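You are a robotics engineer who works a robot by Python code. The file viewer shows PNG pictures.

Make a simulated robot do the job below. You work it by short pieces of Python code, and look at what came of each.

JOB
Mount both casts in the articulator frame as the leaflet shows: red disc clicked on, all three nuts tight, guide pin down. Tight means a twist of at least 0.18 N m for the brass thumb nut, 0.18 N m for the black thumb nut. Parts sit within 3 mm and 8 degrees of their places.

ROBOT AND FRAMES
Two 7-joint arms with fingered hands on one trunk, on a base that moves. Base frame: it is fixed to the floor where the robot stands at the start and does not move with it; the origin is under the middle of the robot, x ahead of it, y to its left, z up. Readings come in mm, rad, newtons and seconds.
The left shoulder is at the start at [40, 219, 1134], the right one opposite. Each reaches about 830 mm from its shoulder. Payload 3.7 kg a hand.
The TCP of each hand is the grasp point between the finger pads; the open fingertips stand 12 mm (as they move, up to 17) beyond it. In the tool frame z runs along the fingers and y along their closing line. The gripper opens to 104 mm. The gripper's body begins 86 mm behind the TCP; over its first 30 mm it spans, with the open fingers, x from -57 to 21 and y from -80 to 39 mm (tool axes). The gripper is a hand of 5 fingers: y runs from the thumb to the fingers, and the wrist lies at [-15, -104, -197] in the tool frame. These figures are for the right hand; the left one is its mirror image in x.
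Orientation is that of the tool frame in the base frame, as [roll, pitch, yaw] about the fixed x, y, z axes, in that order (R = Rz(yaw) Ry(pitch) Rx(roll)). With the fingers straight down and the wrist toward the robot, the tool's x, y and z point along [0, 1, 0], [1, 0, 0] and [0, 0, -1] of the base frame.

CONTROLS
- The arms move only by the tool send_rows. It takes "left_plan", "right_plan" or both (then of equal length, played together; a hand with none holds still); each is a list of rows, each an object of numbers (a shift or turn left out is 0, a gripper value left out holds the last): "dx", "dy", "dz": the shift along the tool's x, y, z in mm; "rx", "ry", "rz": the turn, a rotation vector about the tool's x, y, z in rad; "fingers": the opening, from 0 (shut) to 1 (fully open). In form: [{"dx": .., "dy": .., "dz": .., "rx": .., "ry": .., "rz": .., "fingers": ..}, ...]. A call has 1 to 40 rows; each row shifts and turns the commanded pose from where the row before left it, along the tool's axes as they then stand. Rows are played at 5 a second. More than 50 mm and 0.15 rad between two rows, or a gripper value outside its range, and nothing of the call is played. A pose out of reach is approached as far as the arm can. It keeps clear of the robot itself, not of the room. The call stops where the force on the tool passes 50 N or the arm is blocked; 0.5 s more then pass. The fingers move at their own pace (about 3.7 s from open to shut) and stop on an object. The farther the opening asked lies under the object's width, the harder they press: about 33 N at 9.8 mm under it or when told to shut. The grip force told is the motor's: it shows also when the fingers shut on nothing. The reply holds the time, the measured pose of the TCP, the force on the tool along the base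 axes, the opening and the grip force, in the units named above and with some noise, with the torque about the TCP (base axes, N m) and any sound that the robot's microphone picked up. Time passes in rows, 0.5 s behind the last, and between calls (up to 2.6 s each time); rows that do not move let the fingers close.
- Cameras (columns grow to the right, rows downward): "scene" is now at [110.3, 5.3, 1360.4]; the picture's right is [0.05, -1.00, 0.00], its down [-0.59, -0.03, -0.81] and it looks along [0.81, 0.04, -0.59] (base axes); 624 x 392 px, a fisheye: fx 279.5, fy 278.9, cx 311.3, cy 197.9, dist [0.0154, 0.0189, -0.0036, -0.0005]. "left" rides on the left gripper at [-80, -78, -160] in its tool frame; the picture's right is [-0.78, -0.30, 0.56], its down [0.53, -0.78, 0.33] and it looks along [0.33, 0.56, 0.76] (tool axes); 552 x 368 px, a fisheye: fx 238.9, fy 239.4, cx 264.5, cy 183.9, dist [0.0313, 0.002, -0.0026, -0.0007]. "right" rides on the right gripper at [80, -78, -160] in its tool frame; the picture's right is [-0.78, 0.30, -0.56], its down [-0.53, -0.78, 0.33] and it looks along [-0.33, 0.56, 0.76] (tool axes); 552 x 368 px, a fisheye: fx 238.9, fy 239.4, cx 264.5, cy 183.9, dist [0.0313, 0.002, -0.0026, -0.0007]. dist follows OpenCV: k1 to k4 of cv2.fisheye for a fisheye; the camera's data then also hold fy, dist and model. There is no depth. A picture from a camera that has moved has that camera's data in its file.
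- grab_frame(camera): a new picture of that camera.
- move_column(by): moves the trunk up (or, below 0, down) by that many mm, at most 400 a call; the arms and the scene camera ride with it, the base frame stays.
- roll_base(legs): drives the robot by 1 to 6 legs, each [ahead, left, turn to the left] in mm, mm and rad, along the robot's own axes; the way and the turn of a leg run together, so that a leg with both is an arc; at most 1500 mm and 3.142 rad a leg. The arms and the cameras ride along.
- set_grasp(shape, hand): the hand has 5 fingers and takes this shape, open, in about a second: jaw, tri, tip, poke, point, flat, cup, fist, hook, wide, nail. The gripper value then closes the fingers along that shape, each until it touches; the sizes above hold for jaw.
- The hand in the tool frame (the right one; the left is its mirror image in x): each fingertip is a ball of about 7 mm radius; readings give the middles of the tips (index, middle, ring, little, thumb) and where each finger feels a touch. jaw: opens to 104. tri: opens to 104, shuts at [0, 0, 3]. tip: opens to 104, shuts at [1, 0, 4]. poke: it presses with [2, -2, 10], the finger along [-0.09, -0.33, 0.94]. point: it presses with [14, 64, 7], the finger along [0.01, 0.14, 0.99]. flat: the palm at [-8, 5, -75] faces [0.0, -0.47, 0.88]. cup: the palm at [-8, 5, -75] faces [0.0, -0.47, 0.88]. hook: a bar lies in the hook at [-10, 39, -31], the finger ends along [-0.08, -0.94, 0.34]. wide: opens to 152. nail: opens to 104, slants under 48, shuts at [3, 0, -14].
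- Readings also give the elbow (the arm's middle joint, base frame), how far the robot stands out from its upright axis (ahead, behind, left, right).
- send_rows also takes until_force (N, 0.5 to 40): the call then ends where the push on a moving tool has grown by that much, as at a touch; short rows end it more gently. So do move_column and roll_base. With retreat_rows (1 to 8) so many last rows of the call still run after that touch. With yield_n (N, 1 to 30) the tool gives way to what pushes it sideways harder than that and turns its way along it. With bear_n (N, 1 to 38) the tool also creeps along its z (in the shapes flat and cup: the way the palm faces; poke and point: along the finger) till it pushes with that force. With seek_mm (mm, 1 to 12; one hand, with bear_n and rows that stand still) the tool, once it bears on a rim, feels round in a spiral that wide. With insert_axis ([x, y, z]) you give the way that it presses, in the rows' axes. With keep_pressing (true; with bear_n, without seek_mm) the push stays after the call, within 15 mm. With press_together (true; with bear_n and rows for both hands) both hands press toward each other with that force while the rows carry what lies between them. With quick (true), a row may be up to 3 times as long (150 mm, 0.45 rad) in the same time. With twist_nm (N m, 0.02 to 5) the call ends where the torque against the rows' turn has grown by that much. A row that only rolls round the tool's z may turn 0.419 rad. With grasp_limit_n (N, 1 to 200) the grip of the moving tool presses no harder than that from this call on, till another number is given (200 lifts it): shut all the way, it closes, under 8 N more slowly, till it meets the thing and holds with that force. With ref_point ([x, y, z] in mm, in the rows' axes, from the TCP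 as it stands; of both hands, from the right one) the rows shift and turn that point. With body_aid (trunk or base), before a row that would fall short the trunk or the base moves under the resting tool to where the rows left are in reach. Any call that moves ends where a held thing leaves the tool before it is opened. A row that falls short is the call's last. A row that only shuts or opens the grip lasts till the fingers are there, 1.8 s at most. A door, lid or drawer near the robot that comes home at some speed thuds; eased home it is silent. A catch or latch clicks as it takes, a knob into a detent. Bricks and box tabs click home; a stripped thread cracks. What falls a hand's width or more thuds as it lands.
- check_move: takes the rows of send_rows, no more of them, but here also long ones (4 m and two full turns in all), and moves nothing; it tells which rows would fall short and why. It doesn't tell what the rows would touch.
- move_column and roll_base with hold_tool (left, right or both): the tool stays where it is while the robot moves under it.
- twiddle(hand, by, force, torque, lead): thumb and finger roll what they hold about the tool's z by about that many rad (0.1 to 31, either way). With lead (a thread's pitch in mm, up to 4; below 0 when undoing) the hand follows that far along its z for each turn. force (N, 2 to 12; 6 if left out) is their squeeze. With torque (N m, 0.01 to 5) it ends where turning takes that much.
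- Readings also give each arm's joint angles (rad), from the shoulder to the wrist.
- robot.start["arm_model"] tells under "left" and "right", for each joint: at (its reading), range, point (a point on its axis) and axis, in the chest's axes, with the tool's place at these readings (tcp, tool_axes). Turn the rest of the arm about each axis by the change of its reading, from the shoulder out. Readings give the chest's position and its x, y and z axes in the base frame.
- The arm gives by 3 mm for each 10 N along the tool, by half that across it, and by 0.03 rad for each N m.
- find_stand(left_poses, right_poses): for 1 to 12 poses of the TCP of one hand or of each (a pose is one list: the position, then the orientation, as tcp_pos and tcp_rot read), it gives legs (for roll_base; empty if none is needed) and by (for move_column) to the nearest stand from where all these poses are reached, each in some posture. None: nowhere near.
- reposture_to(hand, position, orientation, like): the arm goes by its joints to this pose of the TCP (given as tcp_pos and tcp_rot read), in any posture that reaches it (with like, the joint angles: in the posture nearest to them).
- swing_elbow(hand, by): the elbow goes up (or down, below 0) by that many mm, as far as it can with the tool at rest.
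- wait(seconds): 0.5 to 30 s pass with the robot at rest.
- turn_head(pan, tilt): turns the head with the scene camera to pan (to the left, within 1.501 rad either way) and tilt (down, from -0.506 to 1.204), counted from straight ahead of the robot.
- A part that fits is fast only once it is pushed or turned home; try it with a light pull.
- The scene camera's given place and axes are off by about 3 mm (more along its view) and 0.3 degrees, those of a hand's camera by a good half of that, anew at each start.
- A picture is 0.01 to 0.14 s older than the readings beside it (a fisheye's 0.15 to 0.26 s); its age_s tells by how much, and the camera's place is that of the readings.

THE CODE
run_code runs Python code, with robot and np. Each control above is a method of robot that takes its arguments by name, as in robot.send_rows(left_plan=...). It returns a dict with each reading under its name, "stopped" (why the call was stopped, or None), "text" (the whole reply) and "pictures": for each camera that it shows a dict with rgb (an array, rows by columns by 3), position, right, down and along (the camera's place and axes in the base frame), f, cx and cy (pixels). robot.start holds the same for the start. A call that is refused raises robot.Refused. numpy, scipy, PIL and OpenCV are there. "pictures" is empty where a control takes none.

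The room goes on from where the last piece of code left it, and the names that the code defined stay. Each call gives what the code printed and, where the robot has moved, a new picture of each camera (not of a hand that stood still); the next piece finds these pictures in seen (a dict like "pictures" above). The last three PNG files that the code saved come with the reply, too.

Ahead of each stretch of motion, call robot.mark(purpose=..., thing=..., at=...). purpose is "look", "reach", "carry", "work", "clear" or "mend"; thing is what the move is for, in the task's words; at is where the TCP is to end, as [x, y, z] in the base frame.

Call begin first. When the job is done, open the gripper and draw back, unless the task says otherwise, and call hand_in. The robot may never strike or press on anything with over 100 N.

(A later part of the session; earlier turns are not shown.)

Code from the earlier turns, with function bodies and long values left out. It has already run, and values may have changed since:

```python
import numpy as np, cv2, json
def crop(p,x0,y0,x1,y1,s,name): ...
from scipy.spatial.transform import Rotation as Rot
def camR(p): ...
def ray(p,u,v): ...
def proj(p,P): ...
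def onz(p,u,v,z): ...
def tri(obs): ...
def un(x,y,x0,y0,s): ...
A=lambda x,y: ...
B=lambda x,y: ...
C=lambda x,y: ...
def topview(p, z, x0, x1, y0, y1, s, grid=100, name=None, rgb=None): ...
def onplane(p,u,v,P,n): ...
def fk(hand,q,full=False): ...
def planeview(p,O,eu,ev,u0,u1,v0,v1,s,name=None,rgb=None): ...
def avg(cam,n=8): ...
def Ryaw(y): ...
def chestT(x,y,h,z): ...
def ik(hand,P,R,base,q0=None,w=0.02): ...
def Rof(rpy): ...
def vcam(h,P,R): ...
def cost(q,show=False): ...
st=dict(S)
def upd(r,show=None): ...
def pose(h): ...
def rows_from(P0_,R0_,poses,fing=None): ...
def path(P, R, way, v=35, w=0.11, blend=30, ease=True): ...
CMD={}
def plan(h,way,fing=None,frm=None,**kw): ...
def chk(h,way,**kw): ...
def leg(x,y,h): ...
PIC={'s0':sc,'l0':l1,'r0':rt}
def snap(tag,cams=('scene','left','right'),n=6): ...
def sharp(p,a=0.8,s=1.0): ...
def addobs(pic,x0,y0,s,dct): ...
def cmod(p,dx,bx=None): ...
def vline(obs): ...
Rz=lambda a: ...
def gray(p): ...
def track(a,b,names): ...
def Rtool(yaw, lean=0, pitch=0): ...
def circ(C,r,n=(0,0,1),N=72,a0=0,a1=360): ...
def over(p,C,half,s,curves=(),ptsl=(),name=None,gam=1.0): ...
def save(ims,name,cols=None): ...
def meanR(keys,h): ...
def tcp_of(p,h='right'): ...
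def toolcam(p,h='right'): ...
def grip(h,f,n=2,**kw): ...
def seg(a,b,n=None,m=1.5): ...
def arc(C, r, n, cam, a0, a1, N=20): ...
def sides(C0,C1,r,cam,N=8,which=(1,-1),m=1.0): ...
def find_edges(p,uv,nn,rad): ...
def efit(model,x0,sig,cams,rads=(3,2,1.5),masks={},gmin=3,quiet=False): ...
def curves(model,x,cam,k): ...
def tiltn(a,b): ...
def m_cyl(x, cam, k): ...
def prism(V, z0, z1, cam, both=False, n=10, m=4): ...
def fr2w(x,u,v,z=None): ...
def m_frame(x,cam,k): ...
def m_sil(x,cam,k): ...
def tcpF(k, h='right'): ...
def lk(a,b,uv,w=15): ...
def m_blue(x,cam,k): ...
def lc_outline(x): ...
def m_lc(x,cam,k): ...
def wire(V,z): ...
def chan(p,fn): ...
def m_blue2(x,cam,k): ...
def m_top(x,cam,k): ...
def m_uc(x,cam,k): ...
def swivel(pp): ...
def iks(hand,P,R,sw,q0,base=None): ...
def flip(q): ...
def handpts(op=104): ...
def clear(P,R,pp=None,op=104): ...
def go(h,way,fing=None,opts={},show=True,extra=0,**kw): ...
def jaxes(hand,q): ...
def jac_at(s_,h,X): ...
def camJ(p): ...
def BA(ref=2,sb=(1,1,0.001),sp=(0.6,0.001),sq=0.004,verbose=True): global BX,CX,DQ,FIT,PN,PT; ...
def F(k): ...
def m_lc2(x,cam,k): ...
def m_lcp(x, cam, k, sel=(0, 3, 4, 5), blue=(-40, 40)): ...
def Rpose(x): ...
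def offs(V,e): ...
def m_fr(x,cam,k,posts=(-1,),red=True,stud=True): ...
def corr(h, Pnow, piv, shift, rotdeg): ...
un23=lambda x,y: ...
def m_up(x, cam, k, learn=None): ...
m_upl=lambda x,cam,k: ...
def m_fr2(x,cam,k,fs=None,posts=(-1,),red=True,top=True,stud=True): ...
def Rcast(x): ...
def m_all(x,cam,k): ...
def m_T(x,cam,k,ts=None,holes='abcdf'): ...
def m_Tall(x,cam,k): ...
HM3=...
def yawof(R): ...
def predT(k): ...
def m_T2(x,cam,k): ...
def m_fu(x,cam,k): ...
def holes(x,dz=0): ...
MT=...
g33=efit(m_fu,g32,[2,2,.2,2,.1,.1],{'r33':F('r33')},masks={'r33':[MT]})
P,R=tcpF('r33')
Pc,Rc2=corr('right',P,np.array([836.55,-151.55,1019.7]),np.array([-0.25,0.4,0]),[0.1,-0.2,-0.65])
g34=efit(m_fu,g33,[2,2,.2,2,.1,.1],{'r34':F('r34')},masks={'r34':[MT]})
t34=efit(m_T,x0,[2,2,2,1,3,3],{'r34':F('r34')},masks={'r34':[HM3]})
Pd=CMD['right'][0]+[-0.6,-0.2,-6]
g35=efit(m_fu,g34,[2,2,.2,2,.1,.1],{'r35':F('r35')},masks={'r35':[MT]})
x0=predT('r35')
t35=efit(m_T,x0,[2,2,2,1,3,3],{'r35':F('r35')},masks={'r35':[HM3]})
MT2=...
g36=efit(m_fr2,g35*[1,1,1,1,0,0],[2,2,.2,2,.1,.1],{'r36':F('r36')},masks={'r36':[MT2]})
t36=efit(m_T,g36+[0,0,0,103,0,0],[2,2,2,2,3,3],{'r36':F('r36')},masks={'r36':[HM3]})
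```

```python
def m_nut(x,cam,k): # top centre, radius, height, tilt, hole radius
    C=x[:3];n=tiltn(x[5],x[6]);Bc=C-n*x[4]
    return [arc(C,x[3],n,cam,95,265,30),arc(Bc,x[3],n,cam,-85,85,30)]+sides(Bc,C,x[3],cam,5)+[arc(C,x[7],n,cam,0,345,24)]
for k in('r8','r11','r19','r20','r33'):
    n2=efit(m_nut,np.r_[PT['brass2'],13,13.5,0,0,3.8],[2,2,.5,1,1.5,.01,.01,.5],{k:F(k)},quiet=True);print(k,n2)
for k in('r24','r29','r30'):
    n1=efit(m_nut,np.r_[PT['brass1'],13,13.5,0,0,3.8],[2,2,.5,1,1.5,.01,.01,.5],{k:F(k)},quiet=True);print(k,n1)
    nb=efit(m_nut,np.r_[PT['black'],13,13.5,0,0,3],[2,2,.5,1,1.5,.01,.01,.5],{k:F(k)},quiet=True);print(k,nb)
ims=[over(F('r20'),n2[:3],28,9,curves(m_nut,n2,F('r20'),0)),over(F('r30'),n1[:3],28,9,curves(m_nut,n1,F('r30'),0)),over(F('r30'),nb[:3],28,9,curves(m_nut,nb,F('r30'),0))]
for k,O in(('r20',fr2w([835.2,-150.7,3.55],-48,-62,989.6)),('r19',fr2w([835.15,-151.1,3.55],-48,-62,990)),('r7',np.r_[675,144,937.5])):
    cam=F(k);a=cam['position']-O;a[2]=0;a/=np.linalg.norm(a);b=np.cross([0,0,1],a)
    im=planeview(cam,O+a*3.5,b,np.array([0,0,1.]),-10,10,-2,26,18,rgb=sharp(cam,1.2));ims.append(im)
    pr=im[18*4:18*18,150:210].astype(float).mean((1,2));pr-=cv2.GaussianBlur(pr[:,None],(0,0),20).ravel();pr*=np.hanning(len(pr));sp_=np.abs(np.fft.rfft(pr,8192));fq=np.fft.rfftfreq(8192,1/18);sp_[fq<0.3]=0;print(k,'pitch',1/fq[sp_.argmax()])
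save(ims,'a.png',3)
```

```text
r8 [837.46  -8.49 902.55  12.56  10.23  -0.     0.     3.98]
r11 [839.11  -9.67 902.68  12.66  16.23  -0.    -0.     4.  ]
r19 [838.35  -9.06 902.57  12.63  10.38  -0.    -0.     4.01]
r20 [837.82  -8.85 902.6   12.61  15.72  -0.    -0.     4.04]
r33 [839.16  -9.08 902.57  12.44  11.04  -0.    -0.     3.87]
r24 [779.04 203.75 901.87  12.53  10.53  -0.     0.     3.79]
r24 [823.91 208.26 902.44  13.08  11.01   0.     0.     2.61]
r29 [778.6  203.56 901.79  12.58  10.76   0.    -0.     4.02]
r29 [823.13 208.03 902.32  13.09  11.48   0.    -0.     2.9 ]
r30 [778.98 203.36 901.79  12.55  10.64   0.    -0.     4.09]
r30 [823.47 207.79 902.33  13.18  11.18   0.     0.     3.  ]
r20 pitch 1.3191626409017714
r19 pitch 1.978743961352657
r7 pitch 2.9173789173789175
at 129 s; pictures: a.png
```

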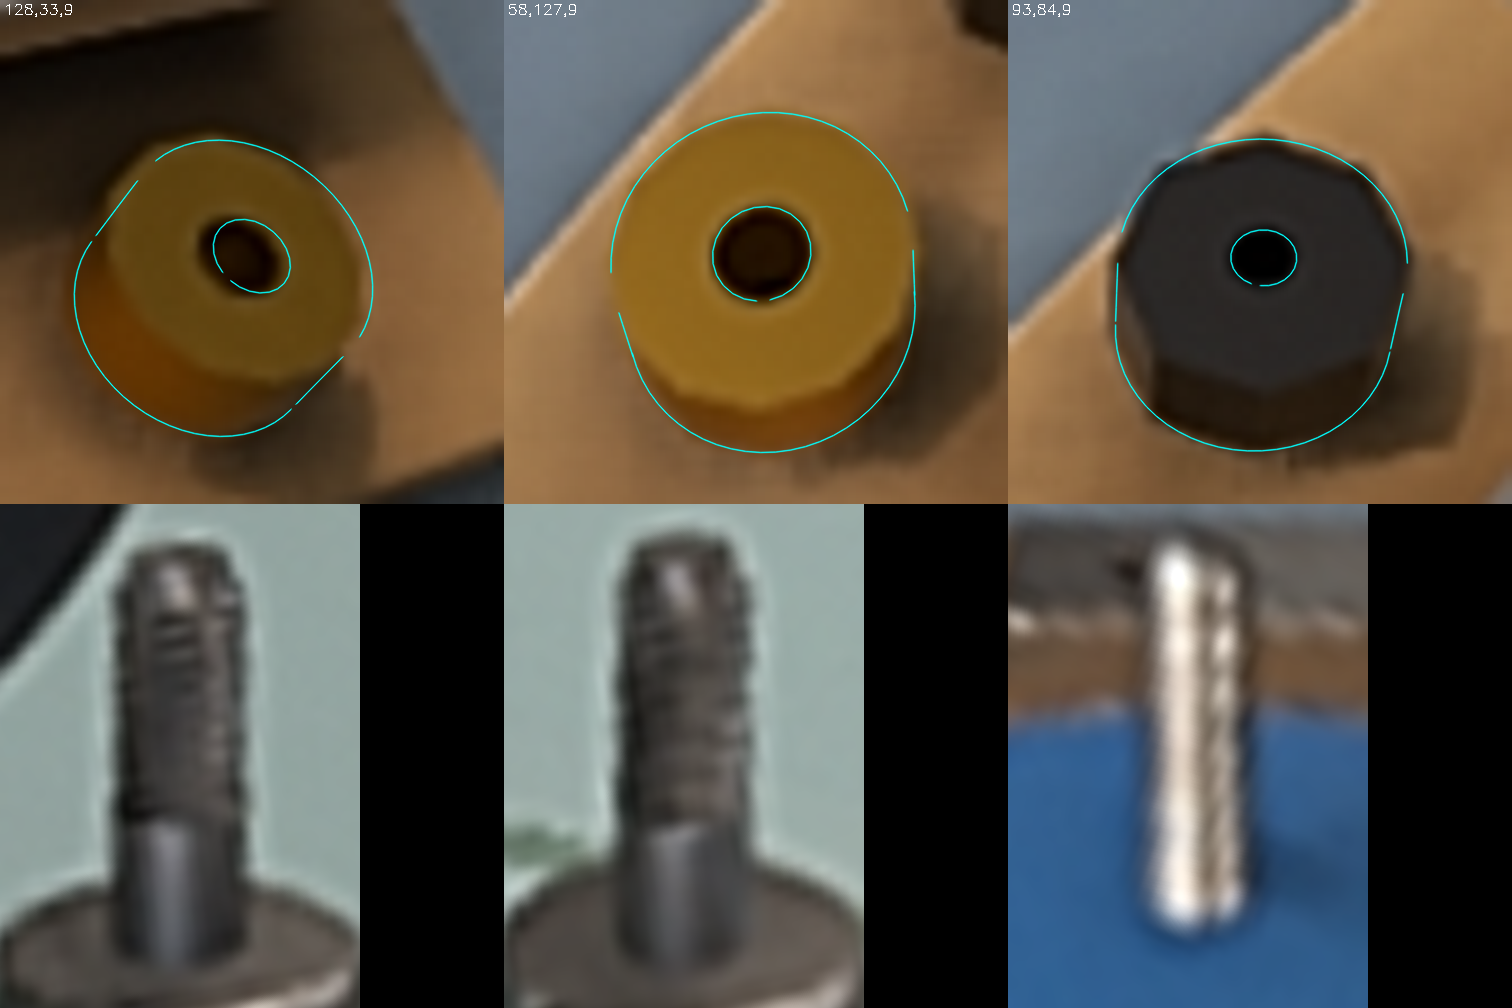

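```python
def sync(k):
    P,R=tcpF(k);Q,Rq=pose('right');CMD['right']=((P+Q)/2,Rot.from_matrix([R,Rq]).mean().as_matrix())
sync('r36')
N2=np.array([838.0,-8.8,902.4]);Rn=Rtool(3)
robot.mark(purpose='reach',thing='brass thumb nut',at=[float(x) for x in N2])
r=upd(robot.set_grasp(shape='tip',hand='right'))
r=go('right',[((837,-60,1050),Rn),(N2+[0,0,105],Rn),(N2+[0,0,32],Rn)],fing=0.35,v=22,blend=45,extra=3)
snap('37',('right',))
n37=efit(m_nut,np.r_[N2,12.6,11,0,0,4],[3,3,.3,.1,1.5,.01,.01,.2],{'r37':F('r37')},masks={'r37':[HM3]})
P,R=tcpF('r37');print(P,R.T@(n37[:3]-P))
over(F('r37'),N2+[0,0,10],50,10,curves(m_nut,n37,F('r37'),0),name='a.png',gam=0.8);
```

```text
time: 133.6
right_tcp_pos: [837.5, -10.1, 933.7]
right_tcp_rot: [-3.137, -0.002, 1.629]
right_wrist_force: [1.4, 0.3, -0.3]
right_mean force: [-0.22, 0.02, 0.11]
right_torque: [-0.01, 0.01, 0.01]
right_opening: 35.6
right_grasp_force: 0.1
right_shape: tip
right_fingertips: [[0.1, 24.5, 3.8], [-8.6, -3.6, -46.7], [-24.5, -7.2, -54.9], [-36.0, -8.3, -61.8], [-0.2, -25.7, 2.8]]
right_joint angles: [1.426, 0.464, -1.536, 1.342, 0.942, -1.087, 0.949]
right_elbow: [524.6, -244.0, 1153.6]
right joints allow a turn about the tool's z of: [1.396, -1.396]
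robot x, y, heading: [204.3, 106.8, -0.013]
chest position: [204.8, 106.6, 1193.8]
14 rows; err [-0.5 -1.3 -0.7] [0.1  0.27 0.34] stopped: None
fit [838.69  -9.27 902.35  12.51  10.8    0.    -0.     3.98] 
 +- [0.17 0.16 0.3  0.07 0.45 0.01 0.01 0.1 ] med px 0.13 n 94
[836.54  -9.7  934.12] [ 0.3   2.3  31.76]
at 134 s; pictures: scene, right, a.png
```

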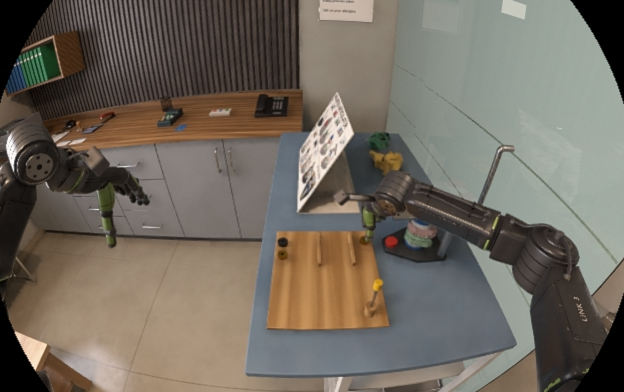

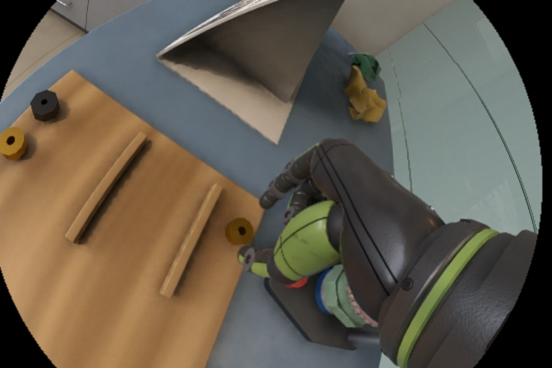

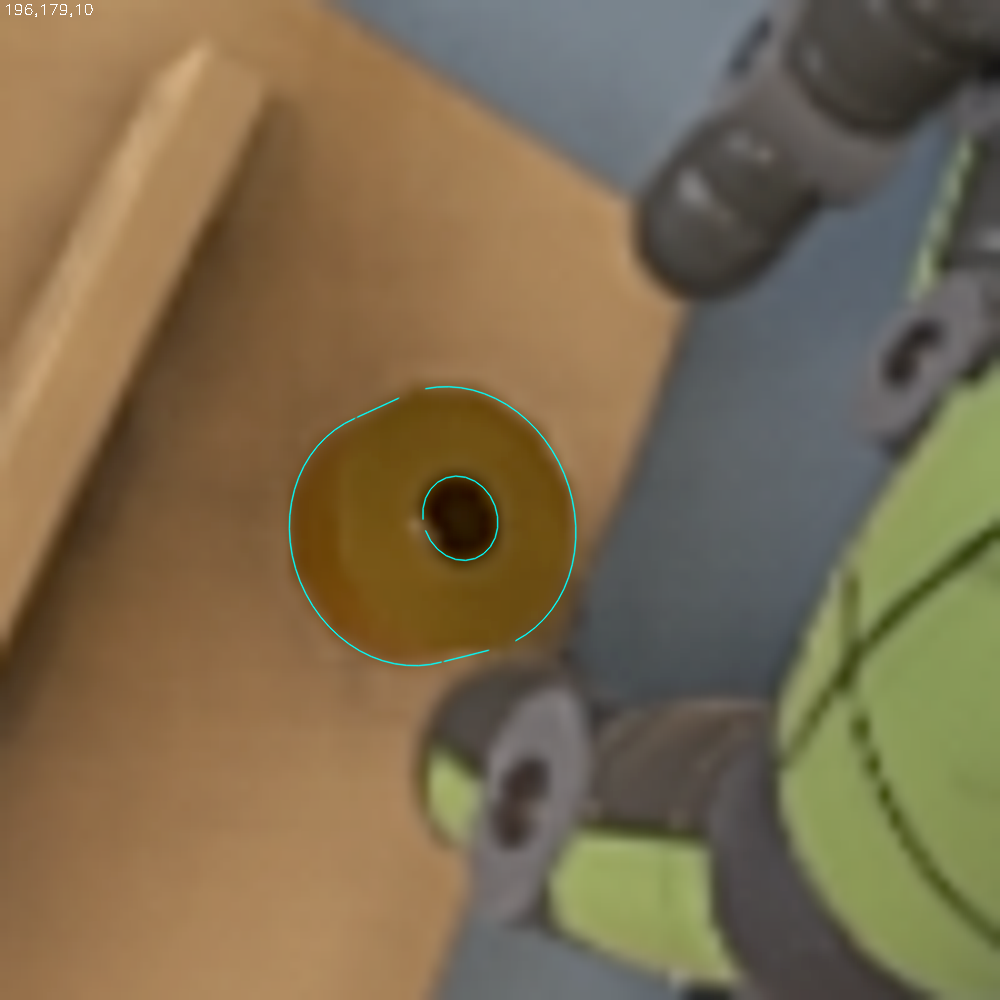

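```python
CMD['right']=(P,Rn);Pn=n37[:3]-Rn@[0,0.9,0.4]
r=go('right',[(Pn,Rn)],v=8,opts=dict(until_force=3.5),extra=2)
snap('38',('right',))
TH38=[(236,258),(238,248),(250,244),(270,248),(275,238),(290,218),(300,290),(236,275)]
n38=efit(m_nut,n37,[3,3,.3,.1,.5,.01,.01,.2],{'r38':F('r38')},masks={'r38':[TH38]})
P,R=tcpF('r38');nt=R.T@(n38[:3]-P);print(P,nt)
over(F('r38'),N2,40,12,curves(m_nut,n38,F('r38'),0),name='a.png',gam=0.8);
```

```text
time: 135.6
right_tcp_pos: [838.0, -8.7, 902.5]
right_tcp_rot: [-3.137, -0.002, 1.629]
right_wrist_force: [0.6, -0.3, -1.5]
right_mean force: [-0.09, -0.16, -0.26]
right_torque: [-0.02, 0.03, 0.0]
right_opening: 35.6
right_grasp_force: 0.0
right_shape: tip
right_fingertips: [[0.1, 24.5, 3.8], [-8.6, -3.6, -46.7], [-24.5, -7.2, -54.9], [-36.0, -8.3, -61.8], [-0.2, -25.7, 2.8]]
right_joint angles: [1.37, 0.449, -1.546, 1.307, 0.895, -1.038, 0.962]
right_elbow: [524.9, -236.9, 1135.5]
right joints allow a turn about the tool's z of: [1.396, -1.396]
robot x, y, heading: [204.3, 106.7, -0.013]
chest position: [204.7, 106.5, 1193.8]
6 rows; err [ 0.21  0.62 -0.25] [0.1  0.27 0.34] stopped: None
fit [840.33  -9.48 902.36  12.51  10.65  -0.    -0.     4.13] 
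 +- [0.18 0.16 0.29 0.07 0.31 0.01 0.01 0.09] med px 0.15 n 94
[838.85  -9.62 903.24] [0.04 1.49 0.87]
at 136 s; pictures: scene, right, a.png
```

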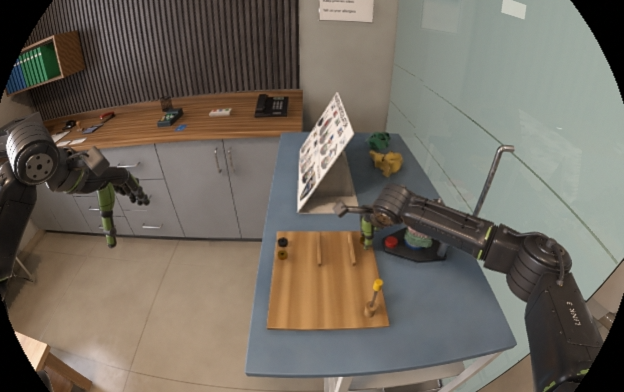

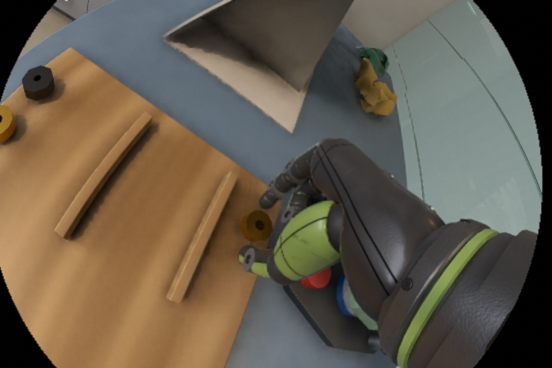

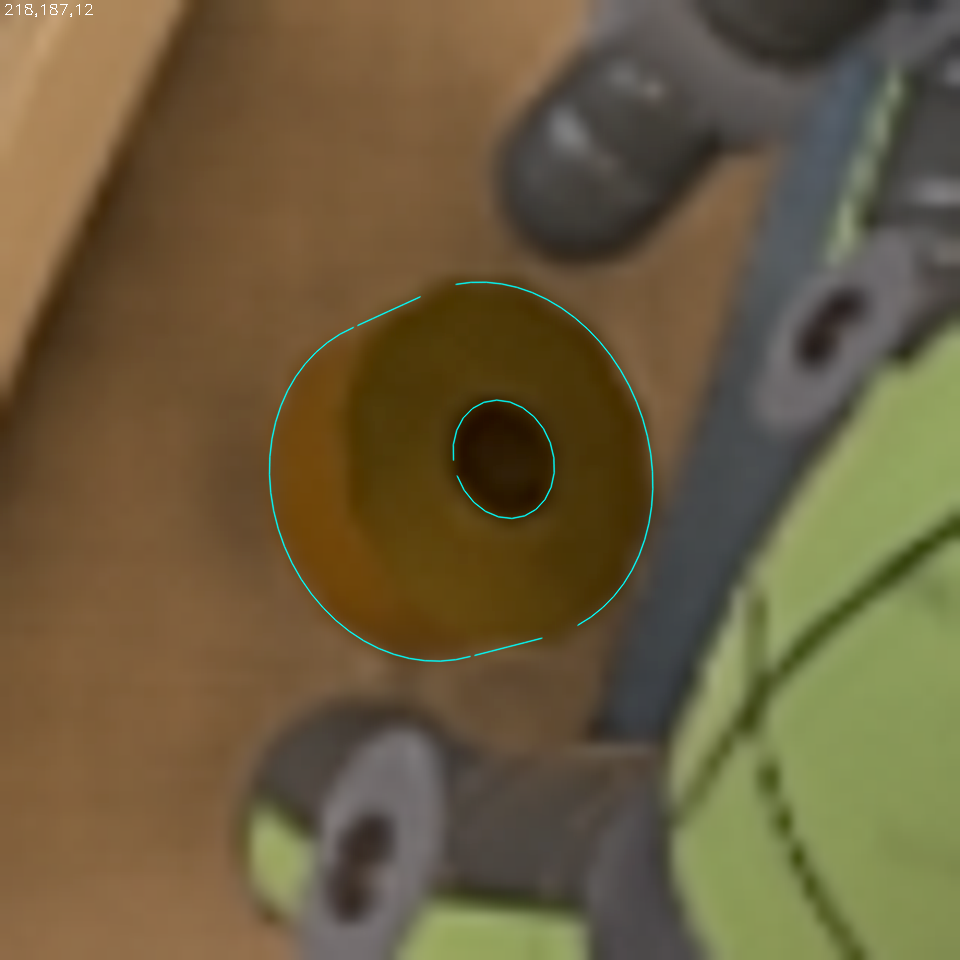

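```python
r=upd(robot.send_rows(right_plan=[{'dy':0.4,'dz':0.9},{'fingers':0},{},{},{}],grasp_limit_n=10),'right')
snap('39',('right',))
TH39=[(238,254),(240,243),(248,237),(262,239),(272,243),(277,232),(290,218),(300,290),(236,275)]
n39=efit(m_nut,n38,[3,3,.3,.05,.1,2,2,.1],{'r39':F('r39')},masks={'r39':[TH39]})
P,R=tcpF('r39');nt=R.T@(n39[:3]-P);print(P,nt)
over(F('r39'),N2,40,12,curves(m_nut,n39,F('r39'),0),name='a.png',gam=0.8);
```

```text
time: 137.6
right_tcp_pos: [837.2, -10.0, 901.1]
right_tcp_rot: [-3.137, -0.002, 1.629]
right_wrist_force: [1.6, 0.5, 0.1]
right_mean force: [-0.05, -0.17, 0.07]
right_torque: [-0.02, -0.02, -0.01]
right_opening: 20.9
right_grasp_force: 9.9
right_shape: tip
right_fingertips: [[-0.3, 16.7, 4.0], [-9.3, -3.7, -55.3], [-25.3, -6.2, -63.4], [-35.6, -7.7, -69.0], [-0.3, -17.4, 2.6]]
right_touch: [[-0.1, 11.9, 4.2], -, -, -, [0.7, -13.0, 2.5]]
right_joint angles: [1.384, 0.447, -1.574, 1.304, 0.908, -1.025, 0.972]
right_elbow: [524.1, -238.6, 1139.4]
right joints allow a turn about the tool's z of: [1.396, -1.396]
robot x, y, heading: [204.3, 106.8, -0.013]
chest position: [204.8, 106.6, 1193.6]
fit [839.61  -8.49 902.36  12.51  10.64   1.38   1.19   4.12] 
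 +- [0.19 0.17 0.29 0.05 0.1  1.23 1.17 0.07] med px 0.17 n 78
[838.6   -9.07 901.14] [ 0.52  1.03 -1.23]
at 138 s; pictures: scene, right, a.png
```

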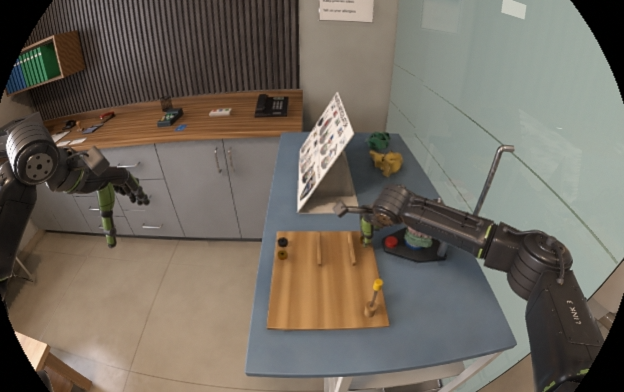

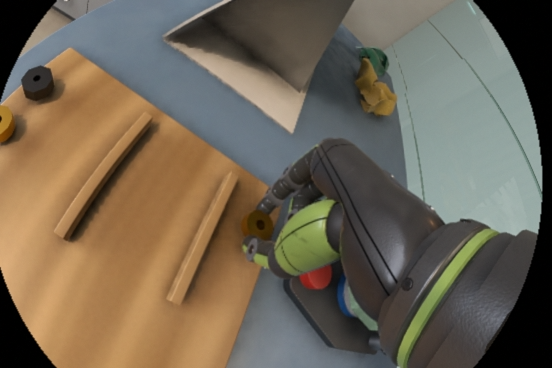

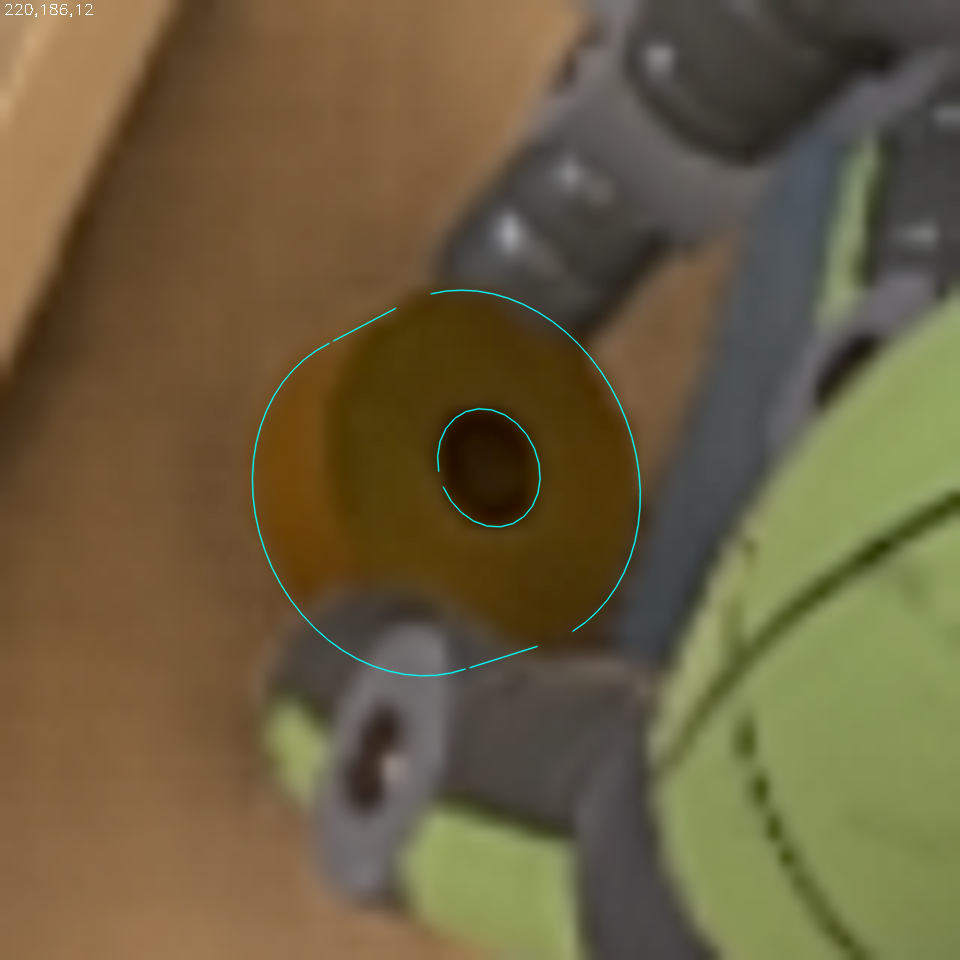

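```python
sync('r39');FR=np.array([835.4,-151.2,3.5,894.4,0,0])
Ph=fr2w(FR,48,-62,1037)-Rn@[0.2,1.3,0]
robot.mark(purpose='carry',thing='brass thumb nut',at=[float(Ph[0]),float(Ph[1]),1021.0])
P=CMD['right'][0]
r=go('right',[(P+[0,8,30],Rn),(P+[8,5,135],Rn),(Ph+[-4,25,22],Rn),(Ph,Rn)],v=24,blend=45,extra=3)
snap('40',('right',))
HM4=[(240,225),(246,212),(256,205),(262,180),(300,140),(330,135),(552,135),(552,368),(375,368),(350,290),(285,292),(238,270)]
t40=efit(m_T,FR+[0,0,0.2,103,0,0.3],[3,3,.5,2,.3,.3],{'r40':F('r40')},masks={'r40':[HM4]})
P,R=tcpF('r40')
n40=efit(m_nut,np.r_[P+R@[0.2,1.3,-0.5],12.5,10.7,0,0,4.1],[1,1,.3,.05,.1,3,3,.1],{'r40':F('r40')},masks={'r40':[TH39]})
print(P,R.T@(n40[:3]-P),holes(t40)[0])
save([over(F('r40'),np.r_[850,-170,1000],110,3.5,curves(m_T,t40,F('r40'),0),gam=0.8),over(F('r40'),Ph-[0,0,18],35,11,curves(m_nut,n40,F('r40'),0)+[circ(holes(t40)[0],4),circ(holes(t40,14.5)[0],3)],gam=0.8)],'a.png')
```

```text
time: 142.5
right_tcp_pos: [885.9, -211.1, 1038.9]
right_tcp_rot: [-3.141, 0.001, 1.62]
right_wrist_force: [0.0, 0.3, -0.4]
right_mean force: [0.08, 0.08, -0.71]
right_torque: [0.0, 0.06, -0.01]
right_opening: 20.9
right_grasp_force: 10.4
right_shape: tip
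right_fingertips: [[-0.3, 16.7, 4.0], [-8.0, -1.8, -58.8], [-25.1, -5.4, -64.9], [-36.9, -6.7, -69.6], [-0.3, -17.4, 2.6]]
right_touch: [[-0.7, 12.5, 5.0], -, -, -, [0.9, -12.1, 3.2]]
right_joint angles: [1.562, 0.668, -1.377, 0.998, 1.29, -1.098, 0.284]
right_elbow: [497.4, -296.4, 1194.1]
right joints allow a turn about the tool's z of: [1.396, -0.698]
robot x, y, heading: [204.3, 106.7, -0.013]
chest position: [206.0, 107.3, 1190.5]
17 rows; err [ 0.09 -0.68  1.9 ] [-0.06  0.03 -0.18] stopped: None
fit [ 833.72 -149.28    3.81  996.39    0.07    0.25] 
 +- [0.07 0.11 0.07 0.25 0.22 0.22] med px 0.25 n 160
fit [ 886.91 -208.81 1038.09   12.51   10.71    0.16    1.39    4.17] 
 +- [0.2  0.2  0.28 0.04 0.1  1.47 1.39 0.08] med px 0.15 n 78
[ 885.62 -209.35 1037.56] [ 0.47  1.31 -0.53] [ 885.74 -207.95  996.59]
at 142 s; pictures: scene, right, a.png
```

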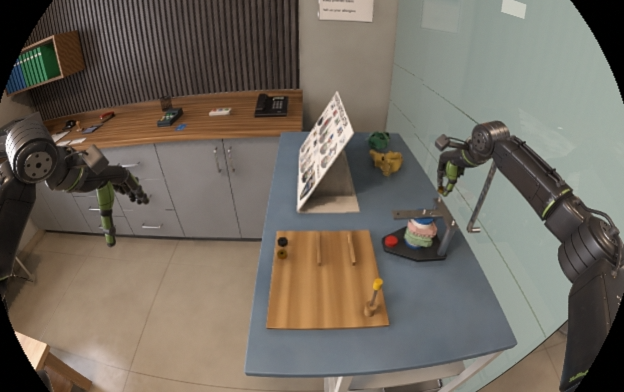

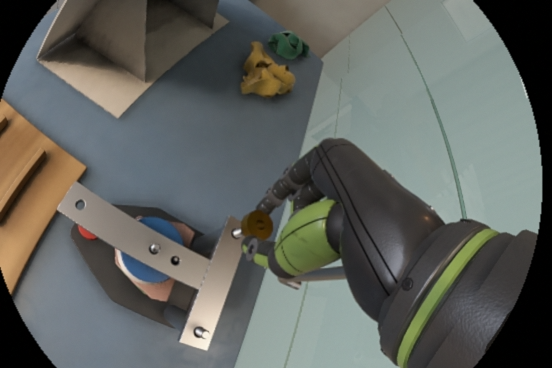

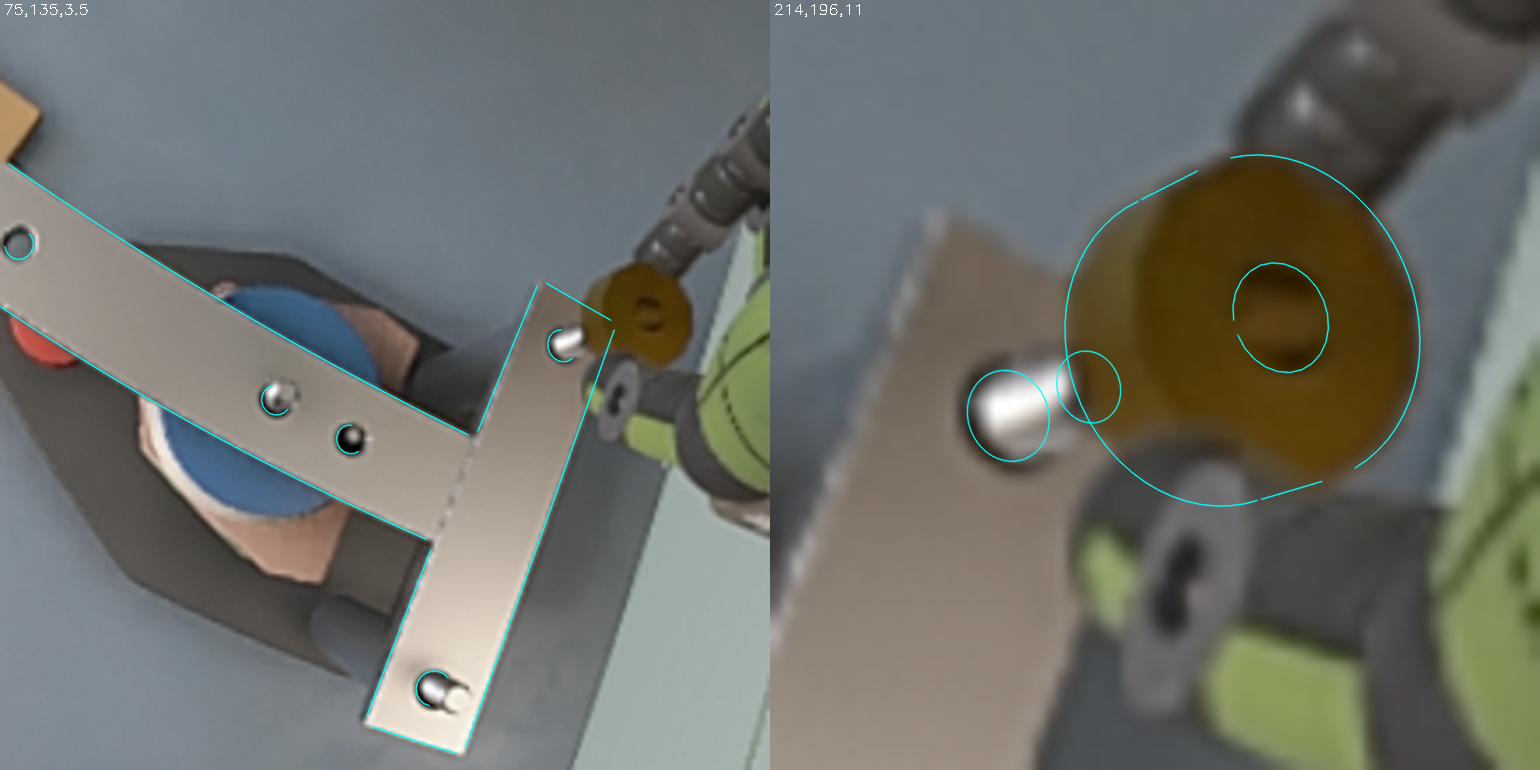

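```python
CMD['right']=(P,Rn);Pc=P+[-0.8,0.25,0]
r=go('right',[(Pc-[0,0,10],Rn),(Pc-[0,0,22],Rn)],v=2,blend=1,opts=dict(until_force=3.2),extra=2)
r=upd(robot.wait(seconds=0.5));print(r['right_mean force'])
def nutlook(tag,hi,tprev,nprev,show=True,rad=12.5,hr=4.1,zt=-0.5):
    k='r'+tag;snap(tag,('right',))
    t=efit(m_T,tprev,[3,3,1,2,.3,.3],{k:F(k)},masks={k:[HM4]},quiet=True)
    P,R=tcpF(k)
    n=efit(m_nut,np.r_[P+R@[0.4,1.3,zt],rad,10.7,0,0,hr],[1.5,1.5,.3,.05,.1,3,3,.1],{k:F(k)},masks={k:[TH39]},quiet=True)
    H=holes(t)[hi];dd=n[:3]-F(k)['position'];s_=np.dot(H[:2]-F(k)['position'][:2],dd[:2])/np.dot(dd[:2],dd[:2]);X=F(k)['position']+s_*dd
    print('T',t,'\nTCP-hole',P-H,'hole in tool',R.T@(H-P),'\nnut in tool',R.T@(n[:3]-P),'tilt',n[5:7],'nut-hole',n[:3]-H,'if on axis',X-H)
    if show: save([over(F(k),np.r_[840,-165,1000],110,3.5,curves(m_T,t,F(k),0)[:8],gam=0.8),over(F(k),P-[0,0,10],35,11,curves(m_nut,n,F(k),0)+[circ(H,4)],gam=0.8)],'a.png')
    return t,n
t41,n41=nutlook('41',0,t40,n40)
```

```text
time: 145.6
right_tcp_pos: [885.4, -210.9, 1014.2]
right_tcp_rot: [-3.141, 0.003, 1.62]
right_wrist_force: [0.7, -0.3, -0.1]
right_mean force: [-0.09, -0.47, -0.3]
right_torque: [-0.02, 0.02, -0.02]
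right_opening: 20.7
right_grasp_force: 10.2
right_shape: tip
right_fingertips: [[-0.3, 16.7, 4.0], [-8.0, -1.8, -58.8], [-25.1, -5.4, -64.9], [-36.9, -6.7, -69.6], [-0.3, -17.4, 2.6]]
right_touch: [[0.0, 12.0, 4.1], -, -, -, [0.1, -12.1, 2.8]]
right_joint angles: [1.534, 0.677, -1.412, 1.011, 1.292, -1.045, 0.302]
right_elbow: [494.7, -298.8, 1187.5]
right joints allow a turn about the tool's z of: [1.396, -0.698]
robot x, y, heading: [204.3, 106.7, -0.013]
chest position: [205.2, 106.9, 1194.1]
13 rows; err [ 0.58 -1.8  -1.36] [-0.17  0.03 -0.18] stopped: None
[0.2, -0.7, -0.41]
T [ 835.38 -151.6     3.86  993.88    0.15    0.2 ] 
TCP-hole [-1.12 -1.93 21.56] hole in tool [ 1.96  1.21 21.55] 
nut in tool [ 0.16  1.62 -0.5 ] tilt [0.99 1.04] nut-hole [ 0.5  -1.69 22.05] if on axis [-0.62 -0.69 24.15]
at 146 s; pictures: scene, right, a.png
```

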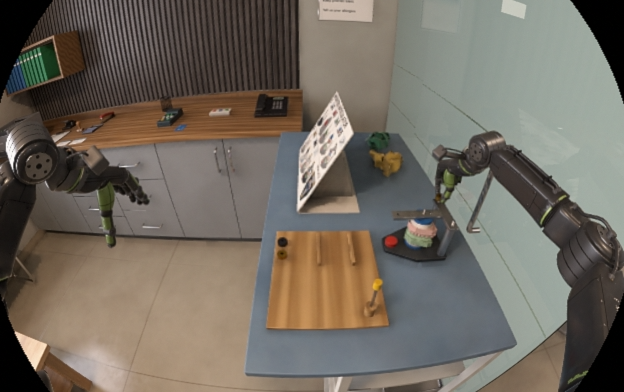

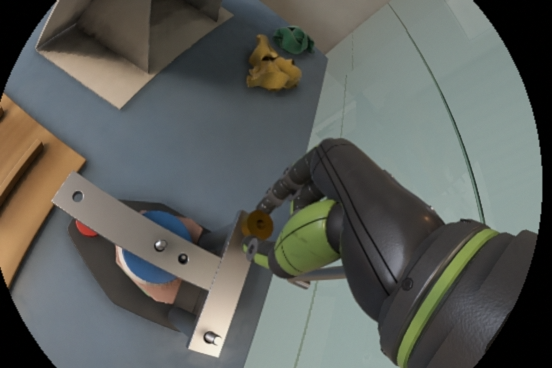

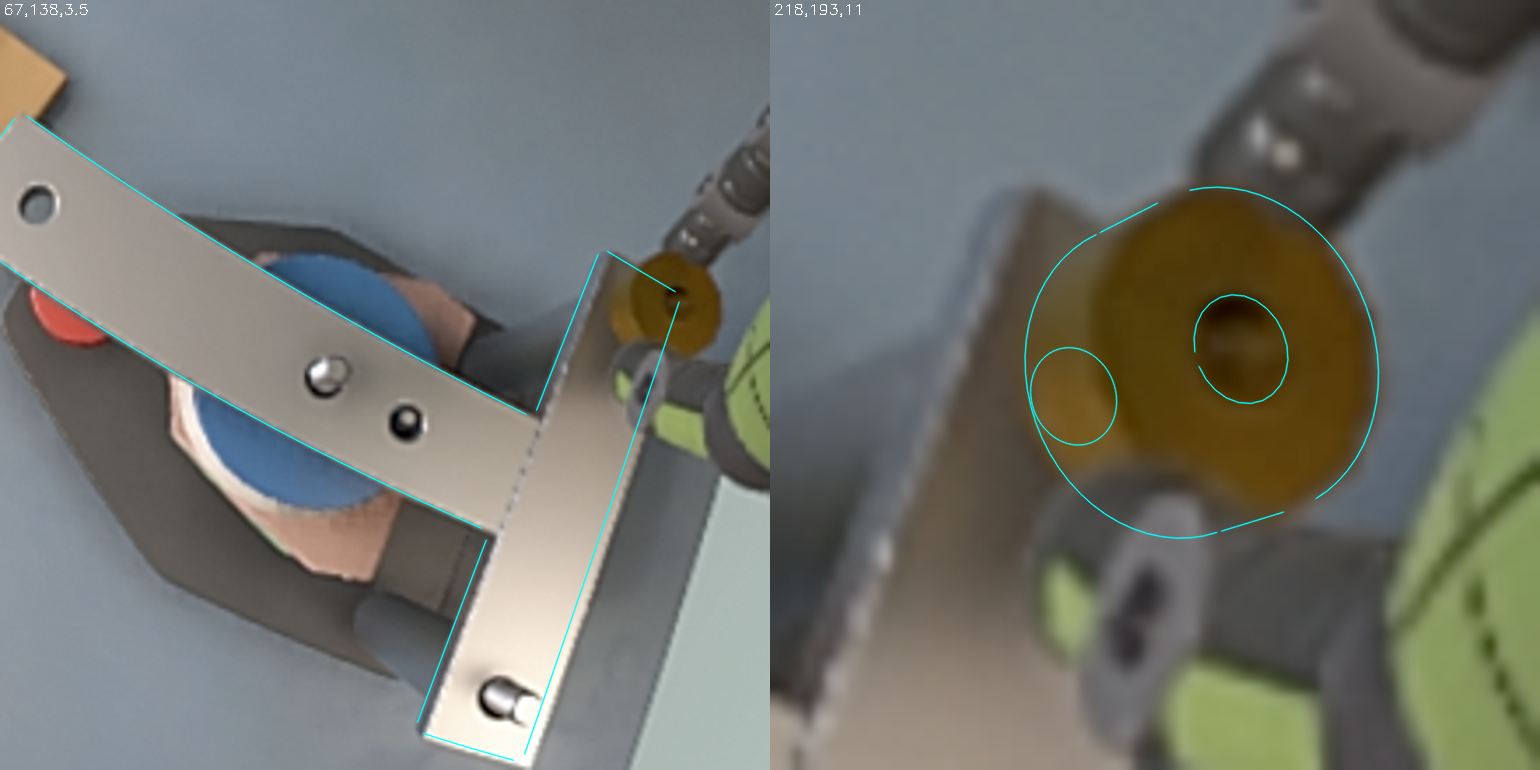

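```python
def escore(model,x,cam,k,masks):
    E=model(x,cam,k);X=np.vstack([e[0] for e in E]);T=np.vstack([e[1] for e in E]);uv=proj(cam,X);t=proj(cam,X+0.1*T)-uv;t/=np.linalg.norm(t,axis=1)[:,None];nn=np.stack([-t[:,1],t[:,0]],1)
    f=cam['rgbf'].astype(np.float32);s=lambda q:cv2.remap(f,q[:,None,0].astype(np.float32),q[:,None,1].astype(np.float32),cv2.INTER_LINEAR)[:,0]
    g=np.minimum(np.linalg.norm(s(uv+0.7*nn)-s(uv-0.7*nn),axis=1),45)
    for poly in masks: g=g*np.array([cv2.pointPolygonTest(np.array(poly,np.float32),(float(a),float(b)),False)<0 for a,b in uv])
    return g.sum()
def gfit(model,x0,sig,k,masks,span=4,**kw):
    cam=F(k);best=max(((escore(model,x0+np.r_[a,b,np.zeros(len(x0)-2)],cam,k,masks),a,b) for a in np.arange(-span,span+.1,0.8) for b in np.arange(-span,span+.1,0.8)))
    return efit(model,x0+np.r_[best[1],best[2],np.zeros(len(x0)-2)],sig,{k:cam},masks={k:masks},rads=(2,1.5,1.2),**kw)
TN=np.array([835,-151,3.8,996.8,0,0.2])
def nutlook(tag,hi,show=True,rad=12.5,hr=4.1,zt=-0.5,new=True,xm=[]):
    k='r'+tag
    if new: snap(tag,('right',))
    t=gfit(lambda x,c_,k:m_T(x,c_,k,holes='df'),TN,[3,3,1,2,.3,.3],k,[HM4]+xm,quiet=True)
    P,R=tcpF(k)
    n=gfit(m_nut,np.r_[P+R@[0.4,1.3,zt],rad,10.7,0,0,hr],[1.5,1.5,.05,.05,.1,3,3,.1],k,[TH39],quiet=True)
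    H=holes(t)[hi];dd=n[:3]-F(k)['position'];s_=np.dot(H[:2]-F(k)['position'][:2],dd[:2])/np.dot(dd[:2],dd[:2]);X=F(k)['position']+s_*dd
    print('T',t,'TCP',P,'\nTCP-hole',P-H,'hole in tool',R.T@(H-P),'\nnut in tool',R.T@(n[:3]-P),'tilt',n[5:7],'nut-hole',n[:3]-H,'if on axis',X-H)
    if show: save([over(F(k),np.r_[840,-165,1000],110,3.5,curves(m_T,t,F(k),0)[:8],gam=0.8),over(F(k),P-[0,0,10],35,11,curves(m_nut,n,F(k),0)+[circ(H,4)],gam=0.8)],'a.png')
    return t,n
nutlook('40',0,show=False,new=False);t41,n41=nutlook('41',0,show=False,new=False)
r=go('right',[(CMD['right'][0]-[0,0,7],Rn)],v=1,ease=False,opts=dict(until_force=3.2),extra=2)
r=upd(robot.wait(seconds=0.5));print(r['right_mean force'])
t42,n42=nutlook('42',0)
```

```text
T [ 833.73 -149.2     3.85  996.54    0.12    0.28] TCP [ 885.62 -209.35 1037.56] 
TCP-hole [-0.16 -1.52 40.84] hole in tool [ 1.59  0.24 40.83] 
nut in tool [ 0.47  1.32 -0.5 ] tilt [0.14 1.49] nut-hole [ 1.13 -0.98 41.34] if on axis [ 0.02  0.02 43.45]
T [ 835.03 -152.84    3.88  996.43    0.17    0.28] TCP [ 886.32 -212.16 1015.51] 
TCP-hole [-0.79 -0.71 18.95] hole in tool [ 0.75  0.83 18.95] 
nut in tool [ 0.17  1.62 -0.5 ] tilt [1.12 1.23] nut-hole [ 0.81 -0.47 19.45] if on axis [ 0.13  0.15 20.73]
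time: 147.6
right_tcp_pos: [884.9, -210.8, 1014.4]
right_tcp_rot: [-3.141, 0.001, 1.62]
right_wrist_force: [1.5, -1.7, 0.7]
right_torque: [0.0, -0.04, -0.01]
right_opening: 20.9
right_grasp_force: 9.6
right_shape: tip
right_fingertips: [[-0.3, 16.7, 4.0], [-8.0, -1.8, -58.8], [-25.1, -5.4, -64.9], [-36.9, -6.7, -69.6], [0.2, -16.7, 2.2]]
right_touch: [[0.5, 13.1, 4.4], -, -, -, [0.0, -11.2, 1.6]]
right_joint angles: [1.531, 0.681, -1.41, 1.016, 1.288, -1.042, 0.305]
right_elbow: [497.5, -300.8, 1186.0]
right joints allow a turn about the tool's z of: [1.396, -0.698]
robot x, y, heading: [204.3, 106.7, -0.013]
chest position: [205.3, 106.8, 1194.1]
stopped in row 5 (right hand): the force on the tool changed by as much as was asked; the commanded pose now lies on the row's line, as far along as the tool got
7 rows; err [ 0.08 -1.7   5.84] [-0.06  0.03 -0.18] stopped: stopped in row 5 (right hand): the force on the tool changed by as much as was asked; the commanded pose now lies on the row's line, as far along as the tool got
[2.13, -1.11, 1.15]
T [ 835.51 -151.78    3.91  996.94    0.21    0.31] TCP [ 886.51 -211.17 1014.46] 
TCP-hole [-1.11 -0.81 17.4 ] hole in tool [ 0.82  1.11 17.4 ] 
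nut in tool [-0.43  2.12 -0.5 ] tilt [0.62 1.13] nut-hole [ 1.03 -1.13 17.9 ] if on axis [-0.1  -0.11 20.  ]
at 148 s; pictures: scene, a.png
```

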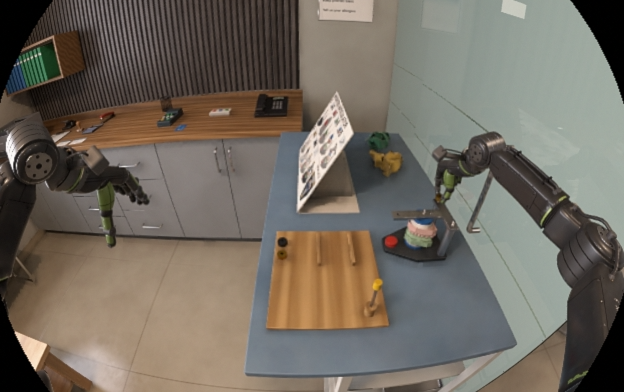

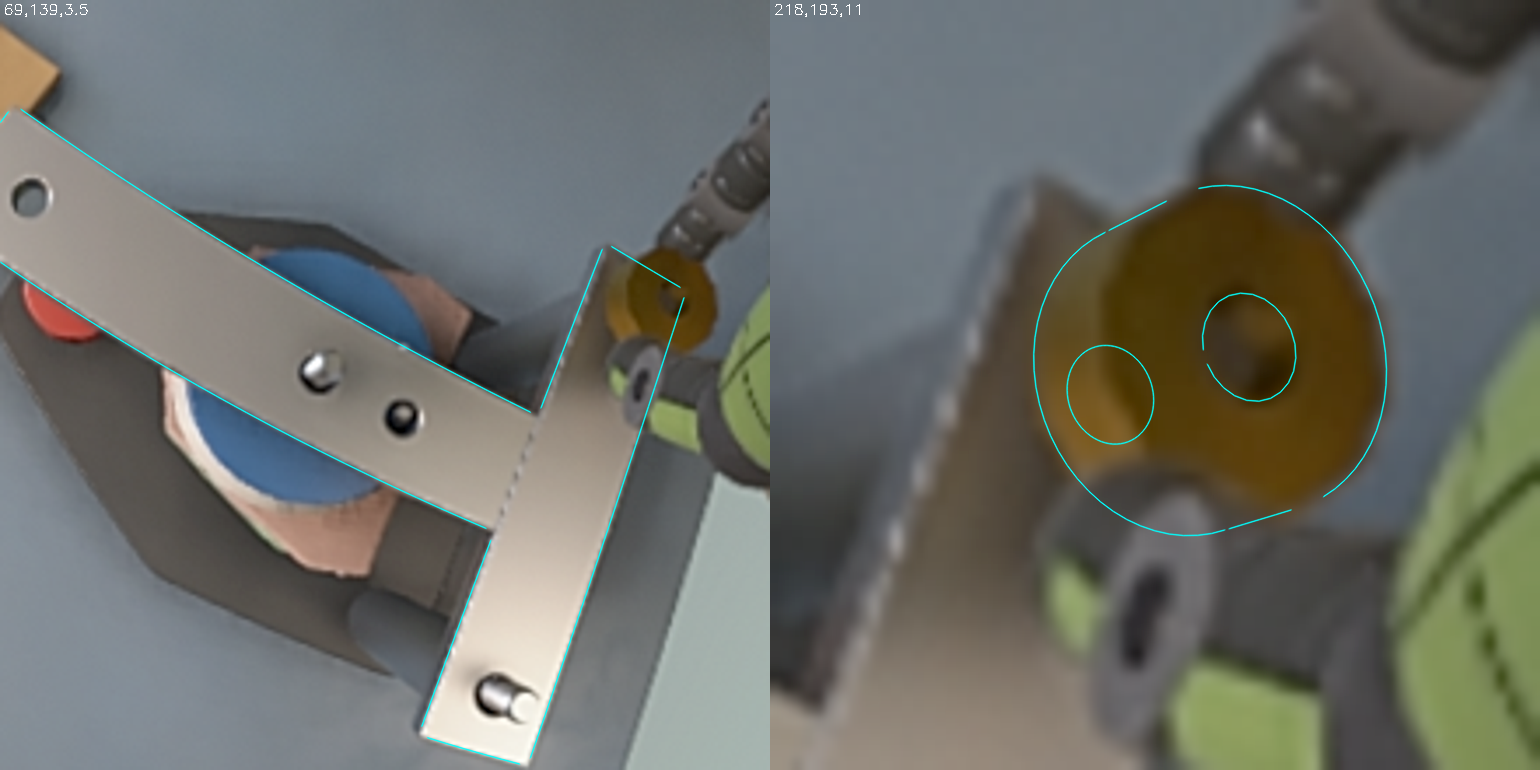

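```python
robot.mark(purpose='work',thing='brass thumb nut',at=[886,-211,1008])
r=upd(robot.twiddle(hand='right',by=6.3,lead=1.25,force=6),'right');CMD['right']=None
r=upd(robot.wait(seconds=0.5));print(r['right_mean force'])
t43,n43=nutlook('43',0)
```

```text
time: 168.6
right_tcp_pos: [886.5, -209.2, 1013.5]
right_tcp_rot: [-3.141, 0.001, 1.62]
right_wrist_force: [0.4, -0.5, -1.2]
right_torque: [-0.01, -0.03, 0.03]
right_opening: 27.4
right_grasp_force: 0.1
right_shape: tip
right_fingertips: [[4.6, 19.5, 3.4], [-7.8, -3.5, -52.5], [-25.2, -6.5, -58.1], [-36.3, -6.6, -65.2], [-6.1, -20.2, 3.0]]
right_joint angles: [1.529, 0.679, -1.412, 1.018, 1.288, -1.042, 0.307]
right_elbow: [497.5, -300.8, 1186.0]
robot x, y, heading: [204.3, 106.8, -0.013]
chest position: [205.1, 107.0, 1194.1]
fingers rolled: 6.353
strokes: 10
[-0.1, -0.05, -0.22]
T [ 834.5  -150.66    3.95  996.68    0.25    0.3 ] TCP [ 885.13 -209.37 1013.07] 
TCP-hole [-1.53 -0.17 16.31] hole in tool [ 0.12  1.53 16.31] 
nut in tool [-1.1   2.24 -0.5 ] tilt [-1.23 -1.24] nut-hole [ 0.76 -1.15 16.81] if on axis [-0.23 -0.26 18.67]
at 169 s; pictures: scene, right, a.png
```

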